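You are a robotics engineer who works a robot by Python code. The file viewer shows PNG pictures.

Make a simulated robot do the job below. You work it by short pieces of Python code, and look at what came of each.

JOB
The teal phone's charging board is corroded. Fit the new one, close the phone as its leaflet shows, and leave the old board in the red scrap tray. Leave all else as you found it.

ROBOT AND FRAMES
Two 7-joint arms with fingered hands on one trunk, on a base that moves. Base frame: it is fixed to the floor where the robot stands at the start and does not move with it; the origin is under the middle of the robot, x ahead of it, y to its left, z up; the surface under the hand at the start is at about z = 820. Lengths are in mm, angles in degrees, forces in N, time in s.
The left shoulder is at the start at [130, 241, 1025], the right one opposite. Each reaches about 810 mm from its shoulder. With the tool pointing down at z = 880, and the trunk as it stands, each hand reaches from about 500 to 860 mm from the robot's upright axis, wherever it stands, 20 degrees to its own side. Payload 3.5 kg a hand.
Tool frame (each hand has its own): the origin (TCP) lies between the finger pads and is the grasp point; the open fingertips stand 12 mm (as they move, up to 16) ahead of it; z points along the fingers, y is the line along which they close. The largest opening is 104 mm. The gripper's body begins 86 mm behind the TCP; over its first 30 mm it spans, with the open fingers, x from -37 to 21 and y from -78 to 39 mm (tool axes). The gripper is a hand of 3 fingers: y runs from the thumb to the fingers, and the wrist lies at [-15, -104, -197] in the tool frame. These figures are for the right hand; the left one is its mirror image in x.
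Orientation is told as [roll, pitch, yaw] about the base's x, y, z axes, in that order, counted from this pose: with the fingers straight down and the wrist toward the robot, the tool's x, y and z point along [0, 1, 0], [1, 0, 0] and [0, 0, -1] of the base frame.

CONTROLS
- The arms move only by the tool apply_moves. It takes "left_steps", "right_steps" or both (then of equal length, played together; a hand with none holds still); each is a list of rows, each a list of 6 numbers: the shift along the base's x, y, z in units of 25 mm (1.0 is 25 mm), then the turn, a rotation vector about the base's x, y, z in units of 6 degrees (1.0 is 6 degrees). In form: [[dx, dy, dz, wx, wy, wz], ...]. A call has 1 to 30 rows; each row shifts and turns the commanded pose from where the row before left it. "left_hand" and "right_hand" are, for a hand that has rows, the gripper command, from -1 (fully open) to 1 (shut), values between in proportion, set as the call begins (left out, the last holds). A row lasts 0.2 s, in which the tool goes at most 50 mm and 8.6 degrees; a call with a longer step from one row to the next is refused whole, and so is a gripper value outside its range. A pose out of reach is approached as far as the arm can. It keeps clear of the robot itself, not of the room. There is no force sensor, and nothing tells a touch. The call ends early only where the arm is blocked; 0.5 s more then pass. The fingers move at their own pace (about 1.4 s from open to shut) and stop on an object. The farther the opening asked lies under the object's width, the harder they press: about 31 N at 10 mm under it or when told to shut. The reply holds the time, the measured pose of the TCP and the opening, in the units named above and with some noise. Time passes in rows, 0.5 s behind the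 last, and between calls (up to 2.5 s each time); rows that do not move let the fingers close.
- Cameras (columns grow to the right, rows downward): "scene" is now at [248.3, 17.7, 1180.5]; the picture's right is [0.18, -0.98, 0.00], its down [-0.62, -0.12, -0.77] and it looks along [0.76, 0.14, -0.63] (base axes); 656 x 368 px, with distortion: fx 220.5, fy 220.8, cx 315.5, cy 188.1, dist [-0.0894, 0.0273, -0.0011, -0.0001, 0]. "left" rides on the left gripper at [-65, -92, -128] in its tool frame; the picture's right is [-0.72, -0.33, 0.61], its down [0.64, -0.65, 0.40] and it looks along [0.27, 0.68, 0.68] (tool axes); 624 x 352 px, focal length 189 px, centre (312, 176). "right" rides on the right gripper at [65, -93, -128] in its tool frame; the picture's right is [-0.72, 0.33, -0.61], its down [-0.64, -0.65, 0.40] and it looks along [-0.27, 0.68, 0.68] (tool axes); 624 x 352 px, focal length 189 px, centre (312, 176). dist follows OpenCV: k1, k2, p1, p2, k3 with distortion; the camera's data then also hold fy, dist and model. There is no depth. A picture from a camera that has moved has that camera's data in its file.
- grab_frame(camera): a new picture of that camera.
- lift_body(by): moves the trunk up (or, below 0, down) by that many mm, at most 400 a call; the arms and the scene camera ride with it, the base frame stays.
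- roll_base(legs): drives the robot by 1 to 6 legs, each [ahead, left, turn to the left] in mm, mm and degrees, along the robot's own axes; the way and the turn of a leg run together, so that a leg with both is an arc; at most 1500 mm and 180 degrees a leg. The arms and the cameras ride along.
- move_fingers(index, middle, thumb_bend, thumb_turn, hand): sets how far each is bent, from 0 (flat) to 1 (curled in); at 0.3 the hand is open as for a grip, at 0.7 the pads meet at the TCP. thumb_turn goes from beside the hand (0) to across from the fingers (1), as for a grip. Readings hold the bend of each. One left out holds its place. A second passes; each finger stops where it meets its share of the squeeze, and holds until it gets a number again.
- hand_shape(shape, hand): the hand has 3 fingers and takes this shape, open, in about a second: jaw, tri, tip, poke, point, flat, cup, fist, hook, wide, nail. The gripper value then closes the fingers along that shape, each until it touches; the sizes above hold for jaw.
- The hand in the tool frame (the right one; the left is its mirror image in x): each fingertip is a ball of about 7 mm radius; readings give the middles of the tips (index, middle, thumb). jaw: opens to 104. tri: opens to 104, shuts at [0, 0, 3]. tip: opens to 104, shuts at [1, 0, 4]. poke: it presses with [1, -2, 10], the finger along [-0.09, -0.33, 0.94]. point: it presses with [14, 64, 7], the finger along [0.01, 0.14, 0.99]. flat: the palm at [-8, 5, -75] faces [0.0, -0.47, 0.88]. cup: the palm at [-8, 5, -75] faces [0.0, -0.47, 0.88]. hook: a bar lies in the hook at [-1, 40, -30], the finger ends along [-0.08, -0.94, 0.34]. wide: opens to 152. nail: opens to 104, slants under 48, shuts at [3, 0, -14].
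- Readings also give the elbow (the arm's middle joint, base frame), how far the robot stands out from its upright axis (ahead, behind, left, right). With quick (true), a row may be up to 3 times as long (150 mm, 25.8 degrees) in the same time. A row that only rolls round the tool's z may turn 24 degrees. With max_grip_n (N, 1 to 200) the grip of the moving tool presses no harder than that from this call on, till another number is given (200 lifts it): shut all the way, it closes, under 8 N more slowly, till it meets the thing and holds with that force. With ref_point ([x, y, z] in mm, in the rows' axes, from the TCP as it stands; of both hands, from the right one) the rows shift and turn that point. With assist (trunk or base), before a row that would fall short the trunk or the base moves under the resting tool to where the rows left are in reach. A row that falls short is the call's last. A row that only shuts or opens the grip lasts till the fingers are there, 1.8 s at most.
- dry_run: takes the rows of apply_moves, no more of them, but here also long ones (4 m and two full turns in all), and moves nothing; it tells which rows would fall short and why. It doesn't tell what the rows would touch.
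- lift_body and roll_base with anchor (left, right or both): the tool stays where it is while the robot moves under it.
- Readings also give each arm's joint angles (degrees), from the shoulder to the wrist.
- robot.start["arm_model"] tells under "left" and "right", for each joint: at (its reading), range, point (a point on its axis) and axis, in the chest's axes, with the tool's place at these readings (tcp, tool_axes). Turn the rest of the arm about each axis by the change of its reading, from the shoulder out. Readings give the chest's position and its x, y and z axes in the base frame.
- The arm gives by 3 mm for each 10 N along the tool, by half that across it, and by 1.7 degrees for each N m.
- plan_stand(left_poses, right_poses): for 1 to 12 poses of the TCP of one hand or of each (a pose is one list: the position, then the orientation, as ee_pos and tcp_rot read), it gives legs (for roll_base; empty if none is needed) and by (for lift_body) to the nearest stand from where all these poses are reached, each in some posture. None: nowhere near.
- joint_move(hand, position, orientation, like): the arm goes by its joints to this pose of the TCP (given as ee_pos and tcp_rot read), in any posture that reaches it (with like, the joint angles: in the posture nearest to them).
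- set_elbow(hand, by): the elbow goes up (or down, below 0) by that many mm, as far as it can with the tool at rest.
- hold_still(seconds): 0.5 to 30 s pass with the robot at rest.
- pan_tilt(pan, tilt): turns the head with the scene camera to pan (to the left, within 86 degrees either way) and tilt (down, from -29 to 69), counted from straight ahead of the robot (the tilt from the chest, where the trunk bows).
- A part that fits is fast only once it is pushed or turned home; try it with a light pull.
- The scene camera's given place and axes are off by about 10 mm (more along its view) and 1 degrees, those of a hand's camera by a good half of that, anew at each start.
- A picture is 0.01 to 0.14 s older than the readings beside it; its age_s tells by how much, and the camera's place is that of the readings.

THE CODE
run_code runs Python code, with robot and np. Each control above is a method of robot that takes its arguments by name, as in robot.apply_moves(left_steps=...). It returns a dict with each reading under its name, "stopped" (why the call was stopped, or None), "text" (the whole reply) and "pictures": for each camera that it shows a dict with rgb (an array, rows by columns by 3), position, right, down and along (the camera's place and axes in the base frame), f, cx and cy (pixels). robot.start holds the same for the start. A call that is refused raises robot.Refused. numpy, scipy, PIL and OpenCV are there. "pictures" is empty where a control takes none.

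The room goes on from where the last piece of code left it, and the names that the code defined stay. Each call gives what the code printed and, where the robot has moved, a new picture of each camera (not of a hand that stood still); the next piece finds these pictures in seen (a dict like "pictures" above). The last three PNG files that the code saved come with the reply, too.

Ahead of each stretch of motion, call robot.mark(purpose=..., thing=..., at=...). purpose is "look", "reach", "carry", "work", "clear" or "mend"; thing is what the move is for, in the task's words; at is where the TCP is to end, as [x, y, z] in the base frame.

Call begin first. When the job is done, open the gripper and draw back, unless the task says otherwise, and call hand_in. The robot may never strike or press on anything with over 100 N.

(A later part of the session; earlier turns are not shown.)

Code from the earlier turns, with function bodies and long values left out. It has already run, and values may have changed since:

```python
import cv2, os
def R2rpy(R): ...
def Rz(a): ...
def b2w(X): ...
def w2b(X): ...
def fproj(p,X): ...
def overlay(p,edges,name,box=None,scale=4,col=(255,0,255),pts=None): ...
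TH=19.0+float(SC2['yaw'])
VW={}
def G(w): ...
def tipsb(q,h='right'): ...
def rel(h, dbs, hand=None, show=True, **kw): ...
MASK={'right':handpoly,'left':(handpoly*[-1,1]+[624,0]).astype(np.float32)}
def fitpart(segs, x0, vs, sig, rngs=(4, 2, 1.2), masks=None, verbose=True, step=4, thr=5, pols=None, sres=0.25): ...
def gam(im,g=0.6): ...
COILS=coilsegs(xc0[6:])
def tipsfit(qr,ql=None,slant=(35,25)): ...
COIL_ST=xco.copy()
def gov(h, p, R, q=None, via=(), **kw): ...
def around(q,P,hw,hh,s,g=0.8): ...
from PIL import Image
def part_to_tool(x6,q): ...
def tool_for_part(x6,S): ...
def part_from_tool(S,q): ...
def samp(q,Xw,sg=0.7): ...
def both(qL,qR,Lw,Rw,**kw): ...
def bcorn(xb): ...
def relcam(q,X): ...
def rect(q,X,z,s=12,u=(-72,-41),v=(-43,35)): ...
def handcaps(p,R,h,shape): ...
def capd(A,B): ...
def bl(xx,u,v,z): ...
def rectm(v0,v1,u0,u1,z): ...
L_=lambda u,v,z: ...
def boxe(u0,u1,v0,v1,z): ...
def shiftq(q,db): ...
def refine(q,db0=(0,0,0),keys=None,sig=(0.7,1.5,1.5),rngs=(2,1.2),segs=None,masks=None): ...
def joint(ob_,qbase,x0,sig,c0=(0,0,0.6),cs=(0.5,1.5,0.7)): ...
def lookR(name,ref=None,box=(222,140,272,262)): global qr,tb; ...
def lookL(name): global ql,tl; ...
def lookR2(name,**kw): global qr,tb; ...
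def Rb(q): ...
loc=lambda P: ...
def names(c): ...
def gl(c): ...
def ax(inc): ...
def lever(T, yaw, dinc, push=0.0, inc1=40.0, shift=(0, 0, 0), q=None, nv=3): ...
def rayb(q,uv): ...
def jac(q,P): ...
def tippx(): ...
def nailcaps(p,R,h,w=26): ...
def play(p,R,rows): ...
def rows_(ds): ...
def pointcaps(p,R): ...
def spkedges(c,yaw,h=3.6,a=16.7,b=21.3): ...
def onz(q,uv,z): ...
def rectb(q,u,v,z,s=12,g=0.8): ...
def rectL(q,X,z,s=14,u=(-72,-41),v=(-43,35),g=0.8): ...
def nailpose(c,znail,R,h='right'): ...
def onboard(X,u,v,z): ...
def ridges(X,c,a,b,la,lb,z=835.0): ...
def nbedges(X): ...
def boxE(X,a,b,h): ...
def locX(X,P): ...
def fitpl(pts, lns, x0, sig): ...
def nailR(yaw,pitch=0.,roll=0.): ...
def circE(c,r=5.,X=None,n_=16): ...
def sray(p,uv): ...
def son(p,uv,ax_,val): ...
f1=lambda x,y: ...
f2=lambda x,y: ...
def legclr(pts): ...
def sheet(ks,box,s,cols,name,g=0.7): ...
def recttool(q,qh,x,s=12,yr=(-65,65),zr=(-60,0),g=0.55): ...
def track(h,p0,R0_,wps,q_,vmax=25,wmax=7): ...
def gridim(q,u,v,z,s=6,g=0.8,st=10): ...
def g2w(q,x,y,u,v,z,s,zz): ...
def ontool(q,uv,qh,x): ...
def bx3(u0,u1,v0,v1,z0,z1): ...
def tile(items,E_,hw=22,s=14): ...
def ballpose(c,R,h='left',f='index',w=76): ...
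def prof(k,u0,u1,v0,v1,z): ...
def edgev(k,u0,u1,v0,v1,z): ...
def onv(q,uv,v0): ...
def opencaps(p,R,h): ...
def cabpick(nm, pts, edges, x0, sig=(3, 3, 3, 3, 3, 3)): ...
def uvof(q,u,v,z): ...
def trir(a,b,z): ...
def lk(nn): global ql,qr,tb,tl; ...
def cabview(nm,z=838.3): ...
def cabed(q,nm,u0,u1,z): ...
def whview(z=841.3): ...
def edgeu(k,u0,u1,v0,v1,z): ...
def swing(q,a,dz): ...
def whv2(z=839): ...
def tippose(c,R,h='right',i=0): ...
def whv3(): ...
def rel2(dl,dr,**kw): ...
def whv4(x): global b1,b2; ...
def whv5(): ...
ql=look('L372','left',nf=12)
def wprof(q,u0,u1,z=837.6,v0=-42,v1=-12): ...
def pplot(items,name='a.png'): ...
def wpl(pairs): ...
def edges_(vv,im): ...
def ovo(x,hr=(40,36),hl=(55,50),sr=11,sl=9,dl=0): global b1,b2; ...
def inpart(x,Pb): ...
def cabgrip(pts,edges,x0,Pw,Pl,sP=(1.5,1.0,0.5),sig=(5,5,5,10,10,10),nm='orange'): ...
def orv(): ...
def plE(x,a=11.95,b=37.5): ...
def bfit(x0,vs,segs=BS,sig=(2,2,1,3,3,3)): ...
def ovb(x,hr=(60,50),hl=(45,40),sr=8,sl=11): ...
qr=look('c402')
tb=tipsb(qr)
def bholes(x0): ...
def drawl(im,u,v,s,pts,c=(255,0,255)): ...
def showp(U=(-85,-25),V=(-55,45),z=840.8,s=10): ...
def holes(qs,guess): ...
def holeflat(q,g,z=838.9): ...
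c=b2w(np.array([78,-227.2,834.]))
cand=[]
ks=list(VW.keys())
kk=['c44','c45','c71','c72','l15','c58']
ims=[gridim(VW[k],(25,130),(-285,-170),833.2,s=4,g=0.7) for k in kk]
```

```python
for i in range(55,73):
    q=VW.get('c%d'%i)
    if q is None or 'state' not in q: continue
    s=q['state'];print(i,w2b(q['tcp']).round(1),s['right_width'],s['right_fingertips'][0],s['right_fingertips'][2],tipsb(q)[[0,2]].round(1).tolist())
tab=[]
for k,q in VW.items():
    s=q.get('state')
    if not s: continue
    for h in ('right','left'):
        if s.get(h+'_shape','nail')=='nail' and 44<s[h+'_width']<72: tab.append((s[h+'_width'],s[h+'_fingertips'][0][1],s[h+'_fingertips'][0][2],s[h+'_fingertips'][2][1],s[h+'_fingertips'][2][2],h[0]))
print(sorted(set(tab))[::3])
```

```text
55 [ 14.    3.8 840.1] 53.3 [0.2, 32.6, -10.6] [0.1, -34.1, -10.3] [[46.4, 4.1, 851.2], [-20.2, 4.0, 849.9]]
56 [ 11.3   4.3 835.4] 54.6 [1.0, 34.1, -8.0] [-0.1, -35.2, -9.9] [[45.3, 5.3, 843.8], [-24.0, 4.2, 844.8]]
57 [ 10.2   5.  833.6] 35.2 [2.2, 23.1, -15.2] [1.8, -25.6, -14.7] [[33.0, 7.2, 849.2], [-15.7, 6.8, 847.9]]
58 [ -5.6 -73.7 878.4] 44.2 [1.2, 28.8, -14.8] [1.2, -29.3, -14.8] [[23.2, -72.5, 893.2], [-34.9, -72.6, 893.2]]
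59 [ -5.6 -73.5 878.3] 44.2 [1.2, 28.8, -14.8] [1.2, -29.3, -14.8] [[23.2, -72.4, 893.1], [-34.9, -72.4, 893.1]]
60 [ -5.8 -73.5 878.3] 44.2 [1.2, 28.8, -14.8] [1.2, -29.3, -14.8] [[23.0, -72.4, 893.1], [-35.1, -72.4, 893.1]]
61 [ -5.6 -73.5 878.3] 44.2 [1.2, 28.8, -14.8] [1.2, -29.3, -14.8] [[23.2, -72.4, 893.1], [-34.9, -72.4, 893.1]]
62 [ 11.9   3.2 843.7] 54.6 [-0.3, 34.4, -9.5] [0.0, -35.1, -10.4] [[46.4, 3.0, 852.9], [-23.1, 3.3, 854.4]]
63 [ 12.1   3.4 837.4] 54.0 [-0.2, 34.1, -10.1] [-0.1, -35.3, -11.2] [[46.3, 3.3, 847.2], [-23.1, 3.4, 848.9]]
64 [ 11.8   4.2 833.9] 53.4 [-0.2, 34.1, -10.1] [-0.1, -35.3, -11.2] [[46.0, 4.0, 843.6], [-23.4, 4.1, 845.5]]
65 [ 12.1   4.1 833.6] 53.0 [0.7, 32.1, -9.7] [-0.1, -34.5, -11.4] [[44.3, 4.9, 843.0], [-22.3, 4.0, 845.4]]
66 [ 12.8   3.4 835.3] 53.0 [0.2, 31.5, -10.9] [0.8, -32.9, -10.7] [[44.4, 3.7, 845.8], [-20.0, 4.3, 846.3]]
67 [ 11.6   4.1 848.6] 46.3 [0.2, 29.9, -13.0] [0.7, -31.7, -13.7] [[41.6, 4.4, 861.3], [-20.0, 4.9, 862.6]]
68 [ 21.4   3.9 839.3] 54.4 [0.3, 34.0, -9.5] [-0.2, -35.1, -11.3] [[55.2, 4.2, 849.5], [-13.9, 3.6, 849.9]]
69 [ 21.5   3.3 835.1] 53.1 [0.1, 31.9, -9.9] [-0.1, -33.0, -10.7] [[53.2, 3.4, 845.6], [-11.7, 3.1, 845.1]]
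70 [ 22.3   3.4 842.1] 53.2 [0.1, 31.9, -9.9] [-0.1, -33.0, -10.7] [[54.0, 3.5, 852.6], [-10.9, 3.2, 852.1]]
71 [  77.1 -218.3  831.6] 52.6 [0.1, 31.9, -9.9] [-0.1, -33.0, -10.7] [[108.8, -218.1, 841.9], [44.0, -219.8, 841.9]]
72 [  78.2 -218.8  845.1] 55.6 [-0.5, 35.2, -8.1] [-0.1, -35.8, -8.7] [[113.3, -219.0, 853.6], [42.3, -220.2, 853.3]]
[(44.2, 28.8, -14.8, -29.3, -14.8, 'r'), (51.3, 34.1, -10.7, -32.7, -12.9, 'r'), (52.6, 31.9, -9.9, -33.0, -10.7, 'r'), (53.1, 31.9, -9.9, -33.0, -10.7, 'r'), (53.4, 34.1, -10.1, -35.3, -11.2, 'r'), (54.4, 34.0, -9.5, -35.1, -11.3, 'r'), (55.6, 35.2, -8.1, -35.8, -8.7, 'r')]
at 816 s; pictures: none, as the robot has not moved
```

```python
RR=nailR(1.6,-0.7,0);RLo=nailR(-90,0)
pR=b2w(np.array([78.2,-218.7,843.]));pLo=b2w(np.array([112,-10,882.]))
both(ql,qr,[(ql['tcp']+Rz(TH)@np.array([3,0,12.]),ql['Rt']),(b2w(np.array([10,55,882.])),RLo),(pLo,RLo)],[(b2w(np.array([50,-195,862.])),RR),(pR,RR)],vL=22,vR=30,right_hand=G(57),mark=('reach','black coil','right'))
lk(444)
xco=np.array(COIL_ST,float)
xco,W_=fitpart(COILS,xco,[qr],[1.5,1.5,0.3,0.3,0.3,1.5],masks=[MASK['right']],rngs=(3,2,1.2),verbose=False);print(xco)
Image.fromarray(gam(overlay(qr,W_,None,(220,130,400,300),5),0.8)).save('r.png')
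print(tipsfit(qr).round(1))
```

```text
t 818.5 stopped None
  left [757.2, 199.7, 878.5] [-0.1, -0.1, -71.4] w 78.9 nail q [108.8, 2.1, -76.6, 39.1, 109.3, -76.3, -53.1]
  right [797.4, -14.4, 843.2] [0.3, -0.6, 20.6] w 56.5 nail q [99.8, 51.9, -76.6, 104.7, 58.5, -72.8, 50.8]
   lines 109 patches [] ph [0.75 0.08 0.02] sd [0.16 0.1  0.1 ]
look c444 tcp(b) [  78.35 -222.46  843.87] rpy [ 0.27 -0.65  1.34] | cam [  78.33 -222.29  844.52] | read [  78.36 -222.69  843.2 ] d [ 0.11 -0.29 -0.6   0.06  0.02  0.01]
   lines 223 patches ['scrFL', 'blue', 'dark', 'pcb', 'bLi', 'bmod', 'binp', 'byel'] ph [ 0.56 -0.24  0.03] sd [0.23 0.12 0.2 ]
look L444 tcp(b) [110.3   -8.75 880.48] rpy [ -0.26   0.04 -90.63] | cam [110.02  -6.97 879.05] | read [111.    -7.31 878.5 ] d [ 0.81 -1.45  1.33 -0.04 -0.03 -0.02]
R [[113.1, -221.5, 853.4], [74.0, -231.8, 890.9], [42.3, -223.3, 852.3]] L [[109.6, -53.1, 876.3], [119.7, -5.2, 927.8], [110.7, 37.2, 877.4]]
[  78.08 -226.89  833.92    0.13   -0.23    1.71]
[[ 113.6 -221.3  853.5]
 [  42.4 -223.1  852. ]]
at 818 s; pictures: scene, right, left, r.png
```

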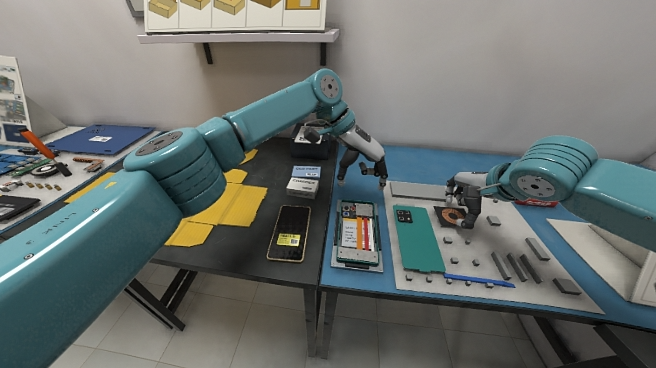

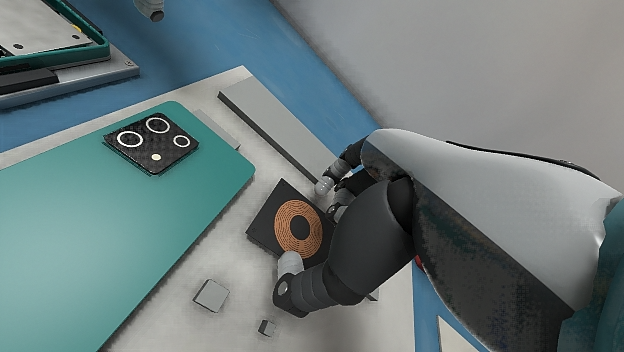

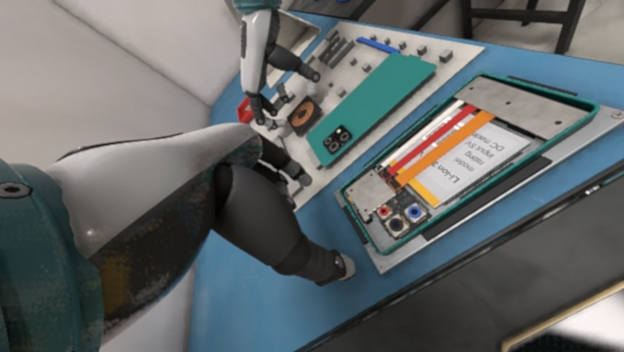

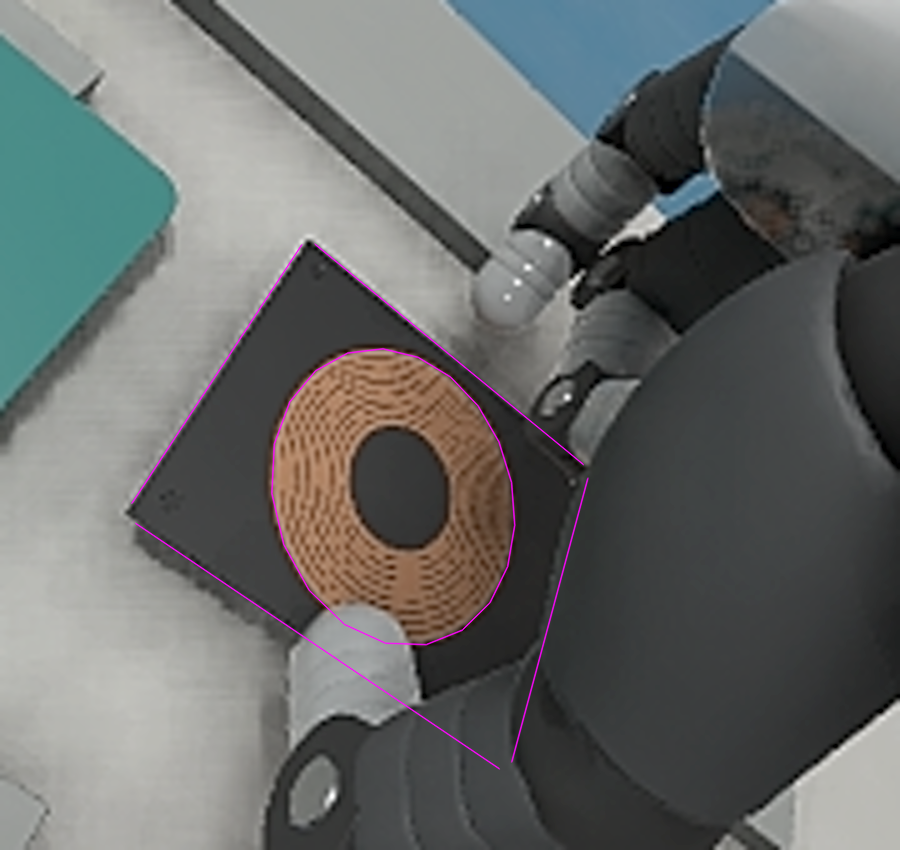

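```python
gov('right',qr['tcp']+Rz(TH)@np.array([-0.1,3.6,-15.3]),nailR(1.7,0.1,0),qr,via=[(qr['tcp']+Rz(TH)@np.array([-0.1,3.6,-6.]),nailR(1.7,0.1,0))],vmax=5,mark=('reach','black coil'))
lk(445)
xco,W_=fitpart(COILS,xco,[qr],[1.5,1.5,0.3,0.3,0.3,1.5],masks=[MASK['right']],rngs=(3,2,1.2),verbose=False);print(xco)
Image.fromarray(gam(overlay(qr,W_,None,(220,130,400,300),5),0.8)).save('r.png')
print(tipsfit(qr).round(1))
```

```text
t 819.8 [  79.11 -216.59  827.4 ] [-0.1, 0.0, 21.2] w 56.6 [[0.6, 35.9, -8.4], [-9.0, -4.0, -47.1], [0.0, -36.0, -8.8]] [0.52, 0.93, 0.38, 1.0]
   lines 118 patches [] ph [0.75 0.08 0.02] sd [0.13 0.09 0.09]
look c445 tcp(b) [  78.73 -216.54  827.9 ] rpy [-0.1   0.03  1.93] | cam [  78.75 -215.28  827.44] | read [  79.11 -216.59  827.4 ] d [ 0.38 -1.21  0.44 -0.   -0.01  0.02]
   lines 217 patches ['scrFL', 'blue', 'dark', 'pcb', 'bLi', 'bmod', 'binp', 'byel'] ph [ 0.62 -0.27  0.04] sd [0.24 0.12 0.2 ]
look L445 tcp(b) [110.43  -8.66 880.67] rpy [ -0.16   0.1  -90.57] | cam [109.98  -6.95 879.12] | read [111.    -7.31 878.6 ] d [ 0.98 -1.4   1.51 -0.02 -0.01 -0.01]
R [[114.6, -214.7, 836.3], [75.1, -225.6, 875.0], [42.8, -217.7, 836.7]] L [[109.8, -53.0, 876.5], [119.7, -5.1, 928.0], [110.8, 37.2, 877.6]]
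[  77.65 -226.82  833.82    0.16   -0.3     1.77]
[[ 114.6 -214.8  836.5]
 [  42.6 -217.7  836.7]]
at 820 s; pictures: scene, right, r.png
```

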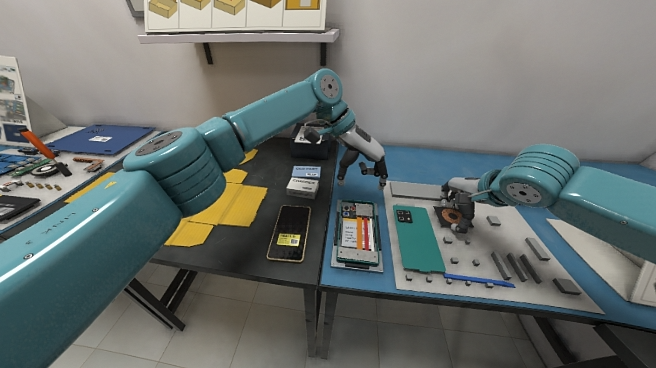

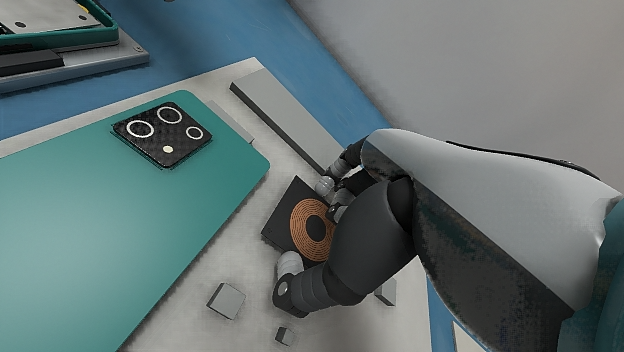

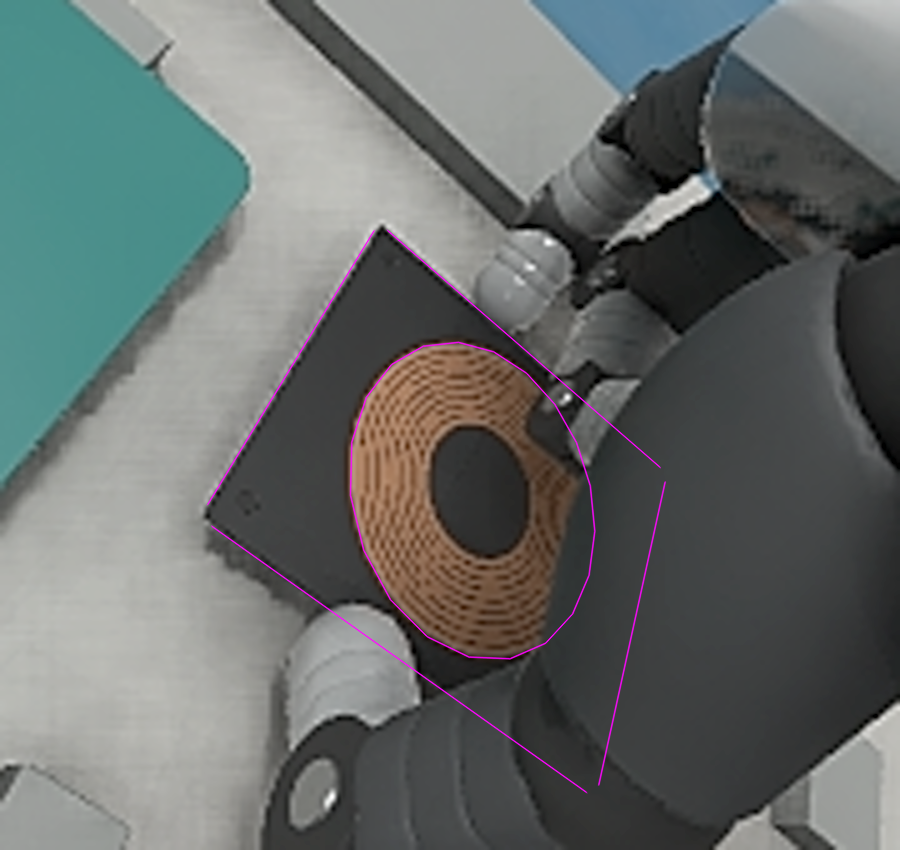

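```python
robot.mark(purpose='reach',thing='black coil',at=[float(x) for x in qr['tcp']+Rz(TH)@np.array([-0.9,-1.8,1.5])])
rel('right',[(-0.9,-1.8,1.5)],show=False)
rel('right',[(0,0,0)],hand=G(47),max_grip_n=5)
lk(446)
xco,W_=fitpart(COILS,xco,[qr],[1.5,1.5,1,1,1,1.5],masks=[MASK['right']],rngs=(3,2,1.2),verbose=False);print(xco)
Image.fromarray(gam(overlay(qr,W_,None,(220,130,400,300),5),0.8)).save('r.png')
print(tipsfit(qr).round(1))
```

```text
t 821.1 stop None [  76.81 -218.33  829.2 ] [-0.1, 0.0, 21.2] w 56.9 [[-0.7, 32.9, -7.1], [-9.2, -3.3, -50.9], [-0.1, -35.2, -7.7]]
   lines 115 patches [] ph [0.75 0.08 0.02] sd [0.15 0.09 0.09]
look c446 tcp(b) [  77.   -217.94  829.72] rpy [-0.11  0.08  1.88] | cam [  76.93 -218.75  830.42] | read [  76.81 -218.33  829.2 ] d [-0.19  0.74 -0.68  0.02  0.01  0.  ]
   lines 219 patches ['scrFL', 'blue', 'dark', 'pcb', 'bLi', 'bmod', 'binp', 'byel'] ph [ 0.58 -0.25  0.04] sd [0.24 0.12 0.2 ]
look L446 tcp(b) [110.36  -8.75 880.66] rpy [ -0.15   0.09 -90.58] | cam [109.97  -6.95 879.12] | read [111.    -7.31 878.6 ] d [ 0.93 -1.48  1.48 -0.03 -0.02 -0.01]
R [[109.9, -217.5, 836.8], [74.1, -227.1, 880.6], [41.8, -219.2, 837.5]] L [[109.7, -53.1, 876.5], [119.6, -5.2, 928.0], [110.7, 37.2, 877.6]]
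[  75.98 -228.22  833.39    0.4    -0.49    2.24]
[[ 110.5 -217.3  836.8]
 [  42.6 -219.1  837.8]]
at 821 s; pictures: scene, r.png
```

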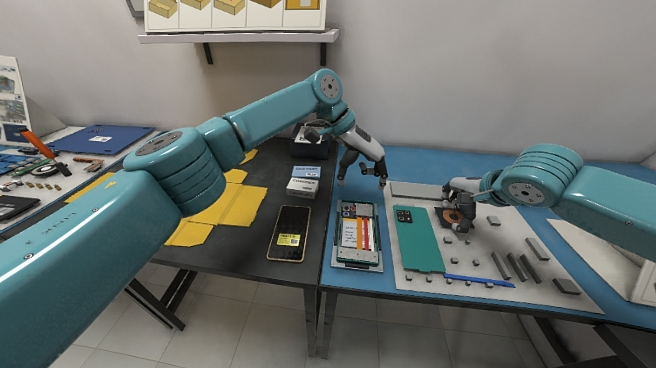

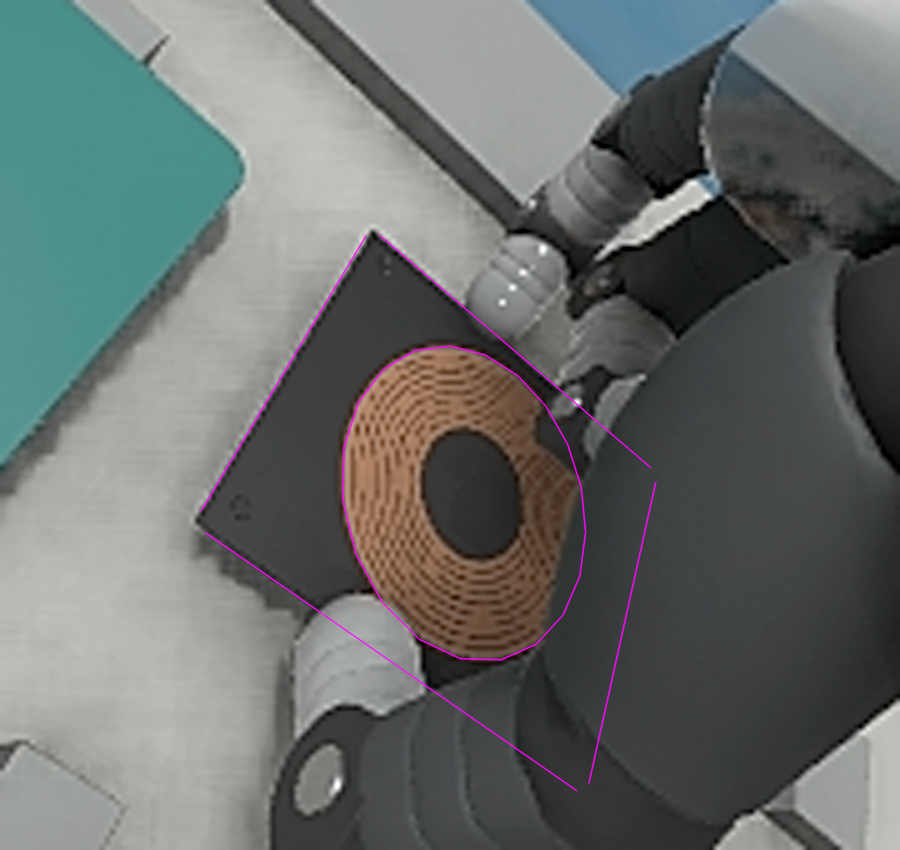

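```python
Sc=part_to_tool(xco,qr)
robot.mark(purpose='carry',thing='black coil',at=[float(x) for x in qr['tcp']+[0,0,14]])
rel('right',[(0,0,2),(0,0,4),(0,0,5),(0,0,3)],max_grip_n=4)
lk(447)
x0=part_from_tool(Sc,qr);print(x0.round(2))
xco,W_=fitpart(COILS,x0,[qr],[1.5,1.5,2,4,3,1.5],masks=[MASK['right']],rngs=(4,3,2,1.2),verbose=False);print(xco)
Image.fromarray(gam(overlay(qr,W_,None,(220,130,400,300),5),0.8)).save('r.png')
print(tipsfit(qr).round(1))
_,b2=around(ql,xco[:3],45,35,1);Image.fromarray(gam(overlay(ql,W_,None,b2,10),0.8)).save('l.png')
```

```text
t 822.4 stop None [  77.4  -216.95  840.6 ] [-0.1, 0.1, 21.2] w 54.8 [[-0.3, 31.8, -9.7], [-9.3, -2.8, -55.8], [-0.1, -32.8, -9.8]]
   lines 113 patches [] ph [0.75 0.08 0.02] sd [0.14 0.11 0.09]
look c447 tcp(b) [  76.79 -216.68  841.15] rpy [-0.09  0.15  1.9 ] | cam [  77.86 -215.58  841.09] | read [  77.4  -216.95  840.6 ] d [-0.73 -1.43  0.01 -0.01 -0.03  0.04]
   lines 222 patches ['scrFL', 'blue', 'dark', 'pcb', 'bLi', 'bmod', 'binp', 'byel'] ph [ 0.58 -0.24  0.03] sd [0.24 0.12 0.2 ]
look L447 tcp(b) [110.49  -8.77 880.64] rpy [ -0.16   0.1  -90.59] | cam [110.06  -6.98 879.11] | read [111.09  -7.34 878.6 ] d [ 0.99 -1.47  1.48 -0.02 -0.01 -0.02]
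R [[108.6, -215.9, 850.8], [74.4, -226.0, 897.0], [44.0, -217.8, 851.0]] L [[109.8, -53.2, 876.5], [119.8, -5.2, 928.0], [110.8, 37.1, 877.6]]
[  75.77 -226.95  844.82    0.42   -0.42    2.25]
[  77.78 -227.64  843.64   -9.88   -0.81    1.68]
[[ 108.  -215.8  850. ]
 [  44.3 -217.7  851. ]]
at 822 s; pictures: scene, right, r.png, l.png
```

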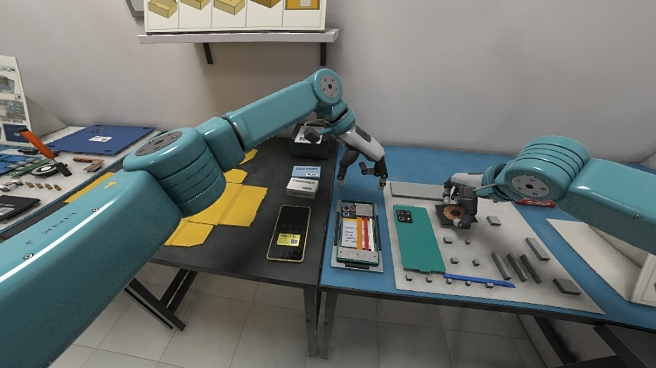

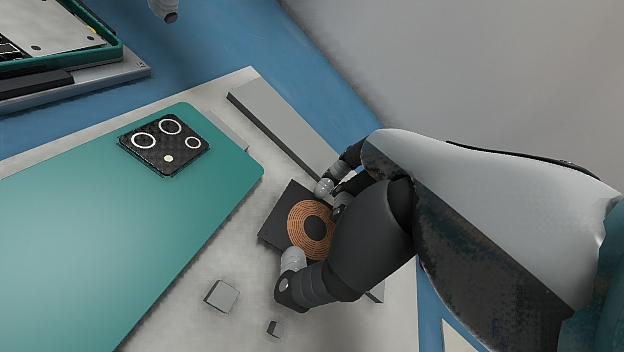

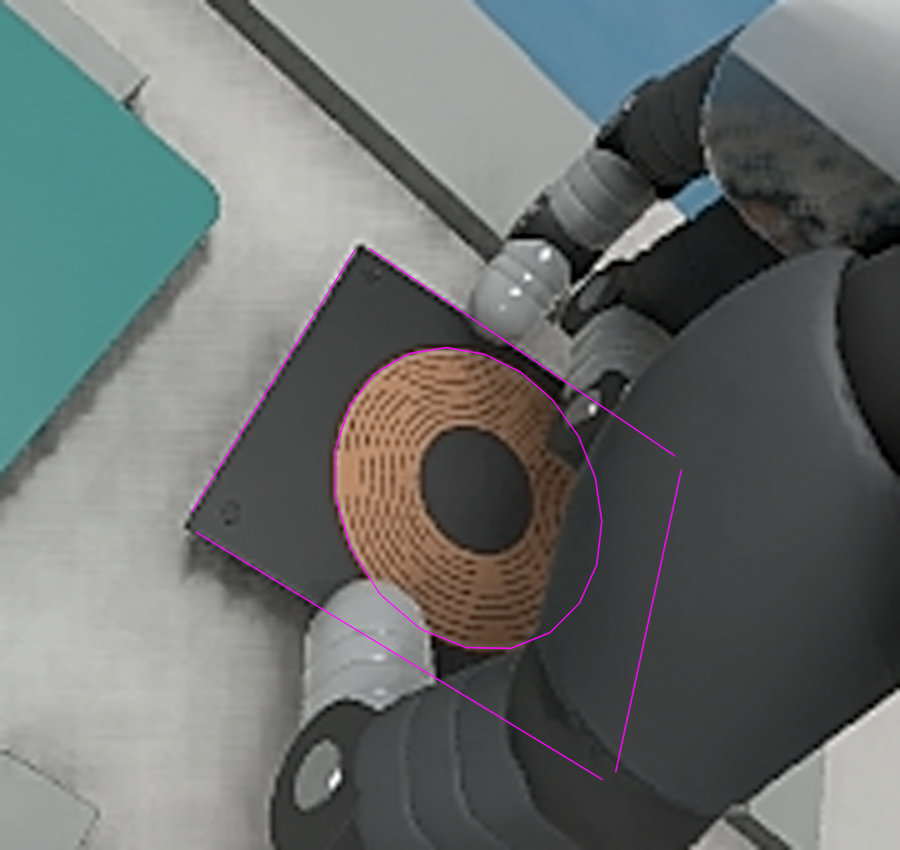

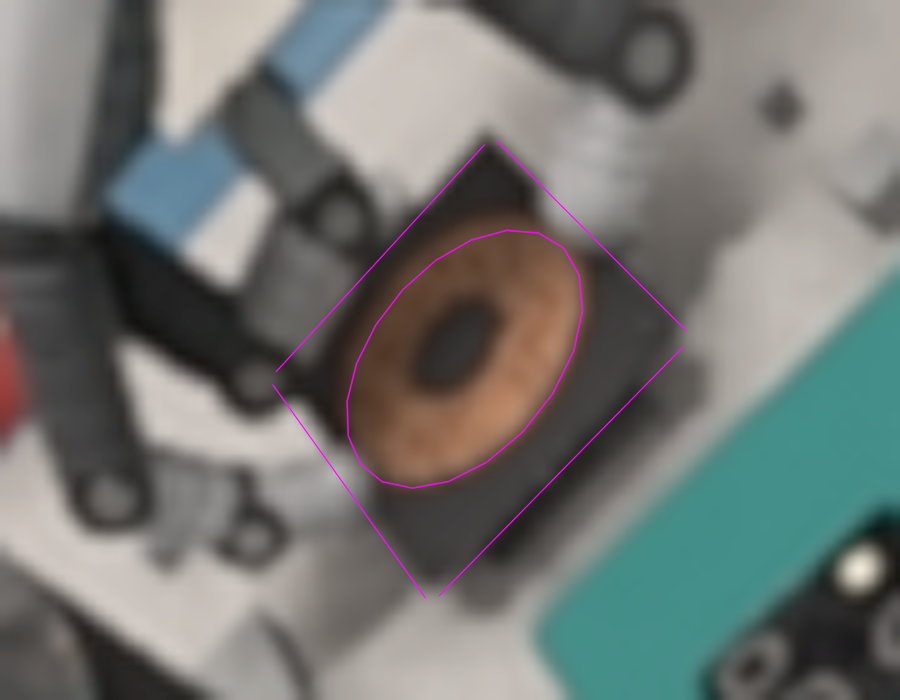

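```python
x2,W_=fitpart(COILS,xco,[qr,ql],[2,2,3,5,3,2],masks=[MASK['right'],MASK['left']],rngs=(4,3,2,1.2),verbose=True);print(x2)
Image.fromarray(gam(overlay(qr,W_,None,(220,130,400,300),5),0.8)).save('r.png')
_,b2=around(ql,xco[:3],45,35,1);Image.fromarray(gam(overlay(ql,W_,None,b2,10),0.8)).save('l.png')
print(inpart(x2,tipsfit(qr)))
for k in ('c70','c71'):
    q=VW[k];x0=np.array([22.3,-4,845,0,0,0.]) if k=='c70' else np.array([78,-227,836,0,0,1.5])
    x,_=fitpart(COILS,x0,[q],[2,2,3,5,3,2],masks=[MASK['right']],rngs=(4,3,2,1.2),verbose=False);print(k,x,inpart(x,tipsb(q)[[0,2]]))
```

```text
fit [  77.2  -227.36  844.76  -10.12   -0.01    1.5 ] sd [0.12 0.11 0.16 0.31 0.26 0.23]
    {0: (0.05, 8), 1: (-0.04, 11), 3: (0.12, 14), 4: (0.02, 1), 5: (0.06, 1), 6: (0.06, 1), 7: (0.09, 1), 8: (0.12, 1), 9: (0.32, 1), 10: (0.33, 1), 11: (0.24, 2), 12: (-0.33, 2), 23: (-0.02, 1)}
    {0: (0.46, 5), 1: (-0.88, 6), 2: (-0.12, 6), 3: (0.27, 8), 5: (0.09, 1), 6: (0.03, 1), 7: (0.02, 1), 8: (0.08, 1), 9: (0.06, 1), 10: (0.03, 1), 11: (0.07, 1), 12: (0.35, 1), 13: (-0.26, 1), 15: (0.58, 1), 16: (0.65, 1), 17: (0.79, 1), 18: (0.88, 1), 19: (0.62, 1), 20: (0.66, 1), 21: (0.43, 1), 22: (0.3, 1), 23: (1.2, 1)}
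[  77.2  -227.36  844.76  -10.12   -0.01    1.5 ]
[[ 31.14   9.67   7.  ]
 [-32.67   9.24   7.98]]
c70 [ 22.13  -5.56 846.03  -3.29  -1.61  -0.6 ] [[ 31.94   9.02   6.19]
 [-32.94   8.01   7.51]]
c71 [  78.78 -227.98  833.78   -2.27   -2.25    1.17] [[ 30.55   8.98   7.3 ]
 [-34.3    8.48   9.85]]
at 822 s; pictures: r.png, l.png
```

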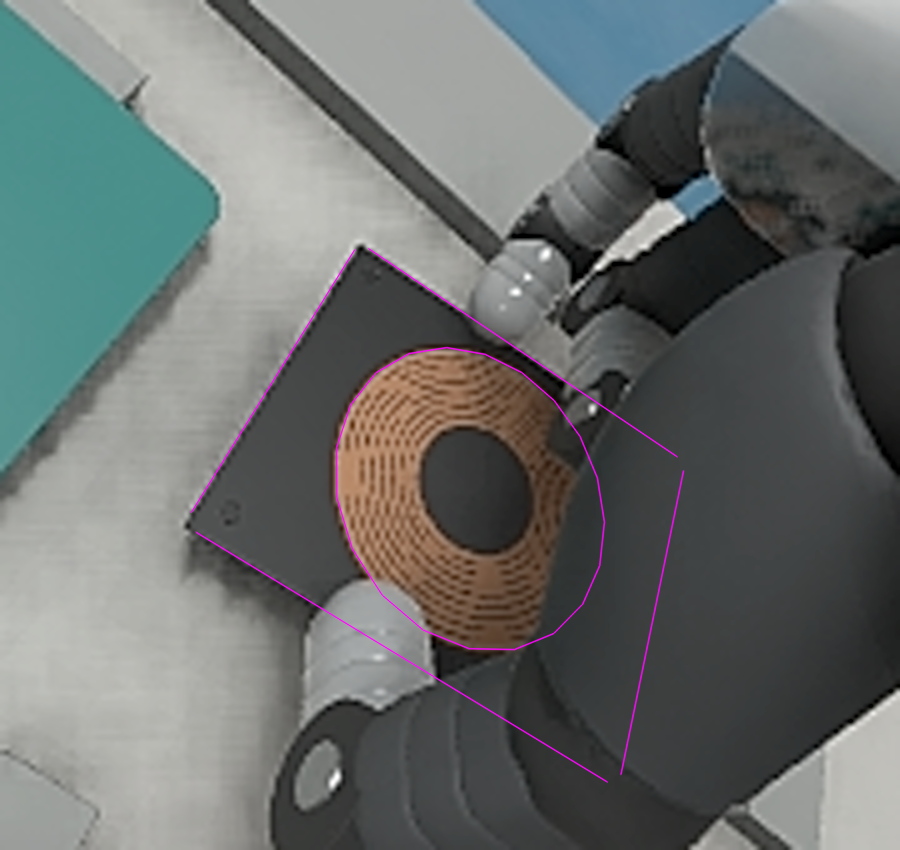

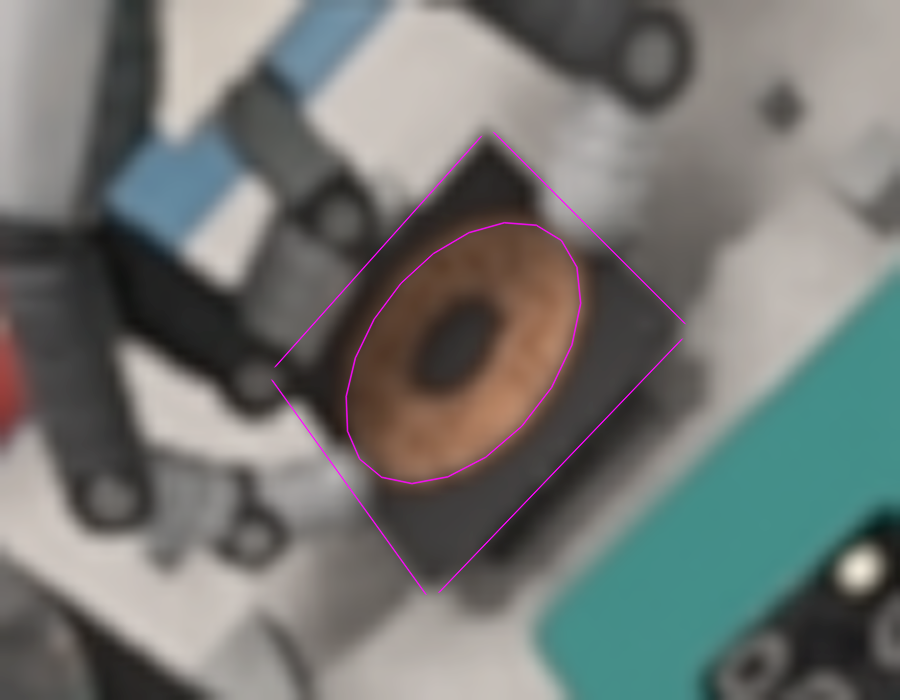

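```python
xco=x2.copy();Sc=part_to_tool(xco,qr)
W1=tool_for_part([60,-205,850,-8,0,1.2],Sc);W2=tool_for_part([8,-130,852,-5,0,0.5],Sc);W3=tool_for_part([-1.5,-30,851.5,-3.5,0,0],Sc);W4=tool_for_part([-1.5,-6,848,-3.5,0,0],Sc)
for p,R in (W1,W2,W3,W4): print(w2b(p).round(1),R2rpy(Rz(-TH)@R),capd(nailcaps(p,R,'right',54),opencaps(ql['tcp'],ql['Rt'],'left')))
gov('right',*W4,qr,via=[W1,W2,W3],vmax=13,wmax=2,mark=('carry','black coil'))
lk(448)
x0=part_from_tool(Sc,qr);print(x0.round(2))
def cofit(x0,sig=(1.5,1.5,2,4,3,1.5)):
    x,W_=fitpart(COILS,x0,[qr,ql],sig,masks=[MASK['right'],MASK['left']],rngs=(3,2,1.2),verbose=False);print('coil',x)
    _,b1=around(qr,x[:3],70,60,1);Image.fromarray(gam(overlay(qr,W_,None,b1,7),0.8)).save('r.png')
    _,b2=around(ql,x[:3],65,55,1);Image.fromarray(gam(overlay(ql,W_,None,b2,7),0.8)).save('l.png');return x
xco=cofit(x0);print(inpart(xco,tb[[0,2]]))
```

```text
[  59.6 -194.2  846.8] [2.03 0.15 1.6 ] (np.float64(88.4), 2, 2)
[   7.8 -119.   849.4] [5.03 0.13 0.9 ] (np.float64(29.5), 2, 2)
[ -1.6 -19.  849.1] [6.53 0.12 0.41] (np.float64(41.1), 2, 3)
[ -1.6   5.  845.6] [6.53 0.12 0.41] (np.float64(37.6), 1, 5)
t 826.8 [ -1.85   1.39 844.7 ] [6.6, 0.0, 19.6] w 54.0 [[0.0, 31.4, -9.4], [-9.3, -2.8, -55.8], [0.0, -31.6, -10.5]] [0.58, 0.99, 0.38, 1.0]
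   lines 76 patches ['lab', 'lab2', 'scrNL', 'scrFL', 'tph_fr', 'tph_fl', 'tph_nr', 'blue'] ph [-0.21  0.16 -0.06] sd [0.13 0.11 0.1 ]
look c448 tcp(b) [ -2.02   2.84 845.72] rpy [6.56 0.09 0.27] | cam [ -1.85   4.02 846.19] | read [ -1.85   1.39 844.7 ] d [ 0.08 -1.12 -0.57 -0.03 -0.06  0.01]
   lines 161 patches ['scrFL', 'blue', 'dark', 'pcb'] ph [ 0.49 -0.2   0.04] sd [0.26 0.11 0.23]
look L448 tcp(b) [110.53  -8.82 880.64] rpy [ -0.18   0.1  -90.58] | cam [110.01  -7.05 878.99] | read [111.06  -7.43 878.5 ] d [ 1.07 -1.39  1.6  -0.04 -0.   -0.01]
R [[29.4, 1.9, 855.0], [-4.7, -12.8, 900.1], [-33.6, 1.5, 856.2]] L [[109.9, -53.2, 876.5], [119.8, -5.3, 928.0], [110.9, 37.1, 877.6]]
[ -1.92  -8.19 848.07  -3.47  -0.02  -0.14]
coil [ -1.5   -8.34 848.88  -2.78  -0.44  -0.68]
[[ 30.82  10.32   6.4 ]
 [-32.15   9.07   8.02]]
at 827 s; pictures: scene, right, r.png, l.png
```

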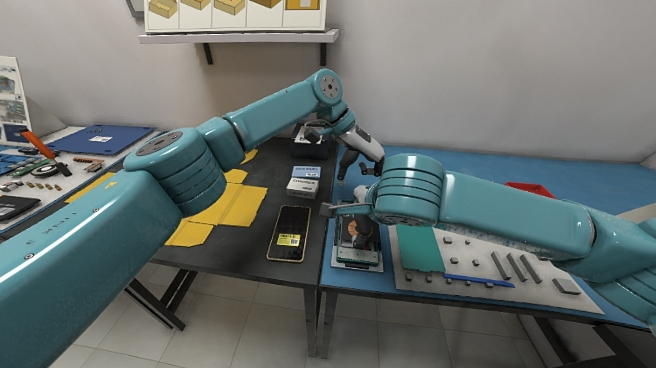

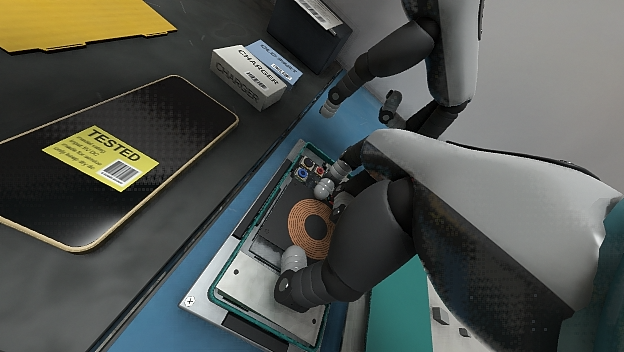

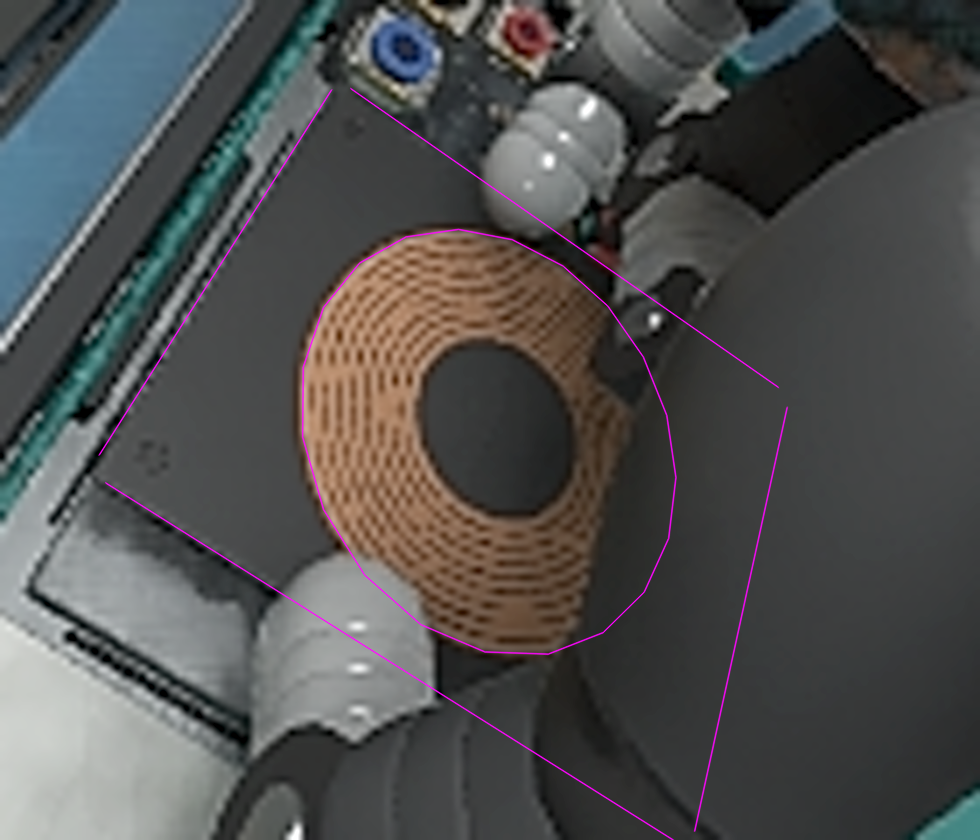

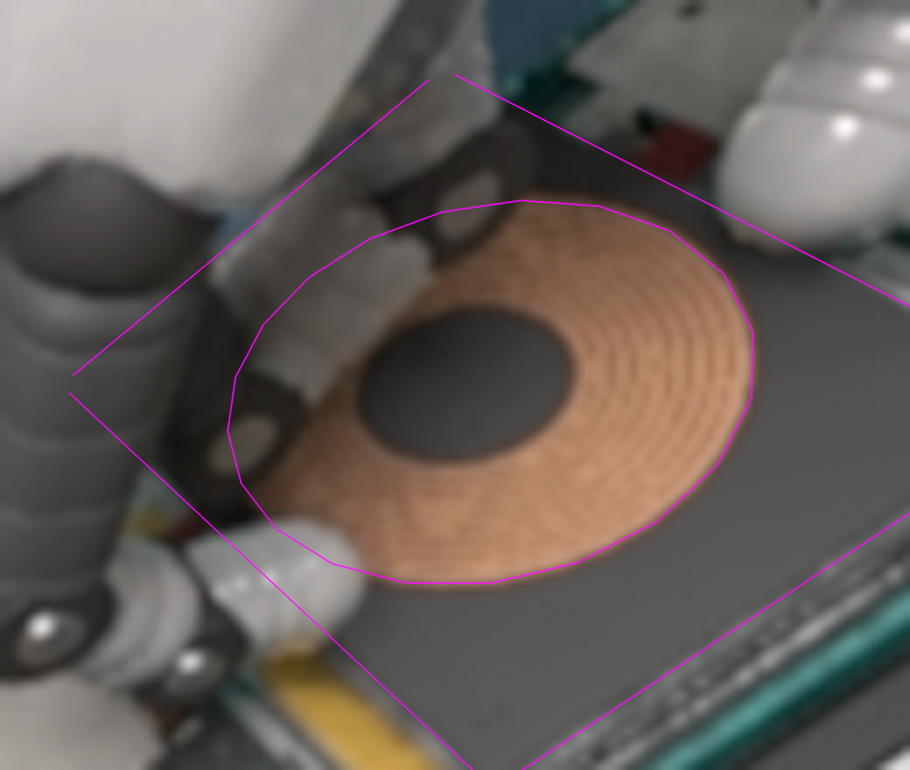

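```python
PH=np.array([0.1,0.1,0.0]);Sc=part_to_tool(xco,qr)
gov('right',*tool_for_part([-1.6,-6.3,841.5,-3.0,-0.2,0.1],Sc),qr,via=[tool_for_part([-1.6,-6.3,845.5,-3.0,-0.2,0.1],Sc)],vmax=2.5,wmax=1,mark=('carry','black coil'))
lk(449)
x0=part_from_tool(Sc,qr);print(x0.round(2))
xco=cofit(x0);print(inpart(xco,tb[[0,2]]))
```

```text
t 828.1 [ -4.75   6.11 837.2 ] [6.2, 0.5, 20.2] w 54.0 [[0.0, 31.4, -9.4], [-9.3, -2.8, -55.8], [0.0, -31.6, -10.5]] [0.58, 0.99, 0.38, 1.0]
   lines 79 patches ['lab', 'lab2', 'scrNL', 'scrFL', 'tph_fr', 'tph_fl', 'tph_nr'] ph [0.1 0.1 0. ] sd [0.12 0.11 0.09]
look c449 tcp(b) [ -3.75   6.53 838.61] rpy [6.16 0.42 0.84] | cam [ -3.42   6.85 839.89] | read [ -4.75   6.11 837.2 ] d [-0.22 -0.21 -1.31 -0.05 -0.01 -0.06]
   lines 161 patches ['scrFL', 'blue', 'dark'] ph [ 0.3  -0.23  0.04] sd [0.27 0.11 0.22]
look L449 tcp(b) [110.55  -8.75 880.59] rpy [ -0.17   0.08 -90.57] | cam [110.06  -6.98 879.01] | read [111.09  -7.34 878.6 ] d [ 1.02 -1.42  1.52 -0.04 -0.01 -0.01]
R [[27.7, 6.0, 847.7], [-5.9, -8.7, 893.1], [-35.3, 4.9, 849.3]] L [[109.9, -53.1, 876.4], [119.8, -5.2, 928.0], [110.9, 37.2, 877.6]]
[ -3.1   -4.62 841.85  -3.19  -0.11  -0.1 ]
coil [ -3.07  -4.5  842.36  -4.55   0.56  -0.02]
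[[ 30.74  10.02   6.48]
 [-32.25   8.88   7.34]]
at 828 s; pictures: scene, right, r.png, l.png
```

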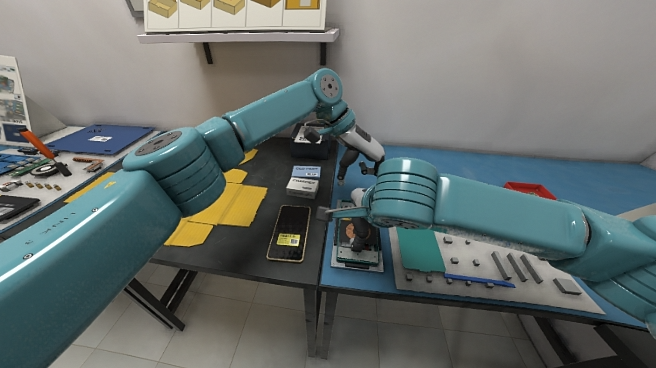

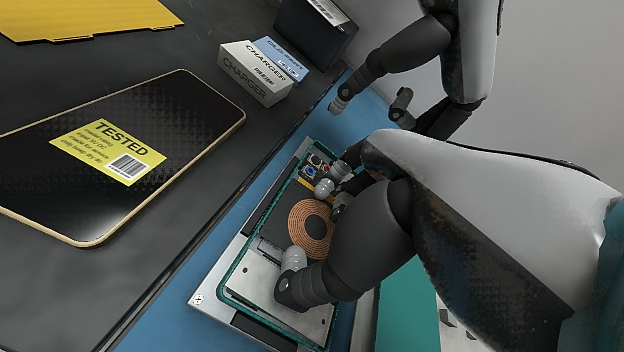

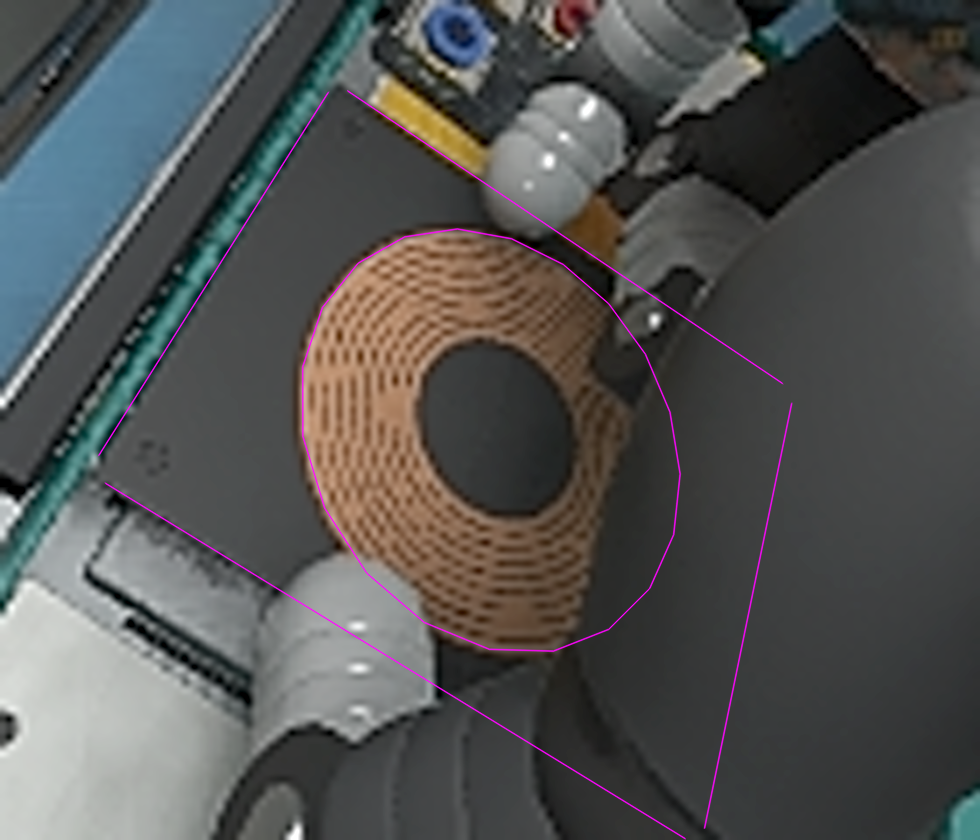

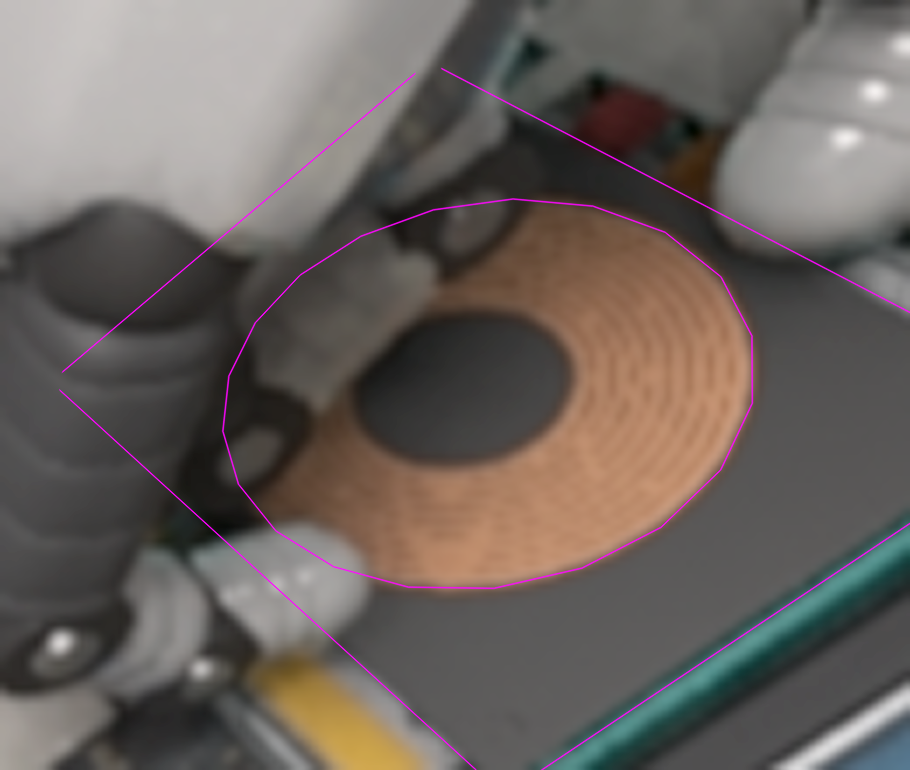

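```python
xm=(x0+xco)/2;Sc=part_to_tool(xm,qr)
gov('right',*tool_for_part([-1.7,-3.9,840.9,-2.8,0.1,0.1],Sc),qr,vmax=0.8,wmax=0.5,mark=('carry','black coil'))
lk(450)
x0=part_from_tool(Sc,qr);print(x0.round(2))
xco=cofit(x0);print(inpart(xco,tb[[0,2]]))
```

```text
t 829.3 [  0.09   6.64 837.8 ] [7.4, 0.3, 20.5] w 53.9 [[0.0, 31.4, -9.4], [-9.3, -2.8, -55.8], [0.0, -31.6, -10.5]] [0.58, 0.99, 0.38, 1.0]
   lines 79 patches ['lab', 'lab2', 'scrNL', 'scrFL', 'tph_fr', 'tph_fl', 'tph_nr'] ph [0.1 0.1 0. ] sd [0.12 0.11 0.09]
look c450 tcp(b) [ -0.07   7.26 838.6 ] rpy [7.32 0.19 1.17] | cam [  0.01   6.88 838.77] | read [  0.09   6.64 837.8 ] d [-0.24  0.55 -0.21 -0.04 -0.02 -0.08]
   lines 159 patches ['scrFL', 'blue', 'dark'] ph [ 0.37 -0.22  0.03] sd [0.27 0.12 0.22]
look L450 tcp(b) [110.53  -8.74 880.61] rpy [ -0.18   0.07 -90.58] | cam [110.03  -6.99 879.01] | read [111.09  -7.34 878.5 ] d [ 1.02 -1.36  1.51 -0.05 -0.02 -0.01]
R [[31.4, 6.7, 847.8], [-2.4, -9.1, 892.8], [-31.6, 5.3, 849.1]] L [[109.9, -53.1, 876.5], [119.8, -5.2, 928.0], [110.9, 37.2, 877.6]]
[  0.64  -3.9  841.87  -2.72   0.     0.26]
coil [  0.72  -4.17 842.21  -3.74   0.61   0.19]
[[ 30.63  10.36   6.63]
 [-32.37   9.11   7.18]]
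at 829 s; pictures: scene, right, r.png, l.png
```

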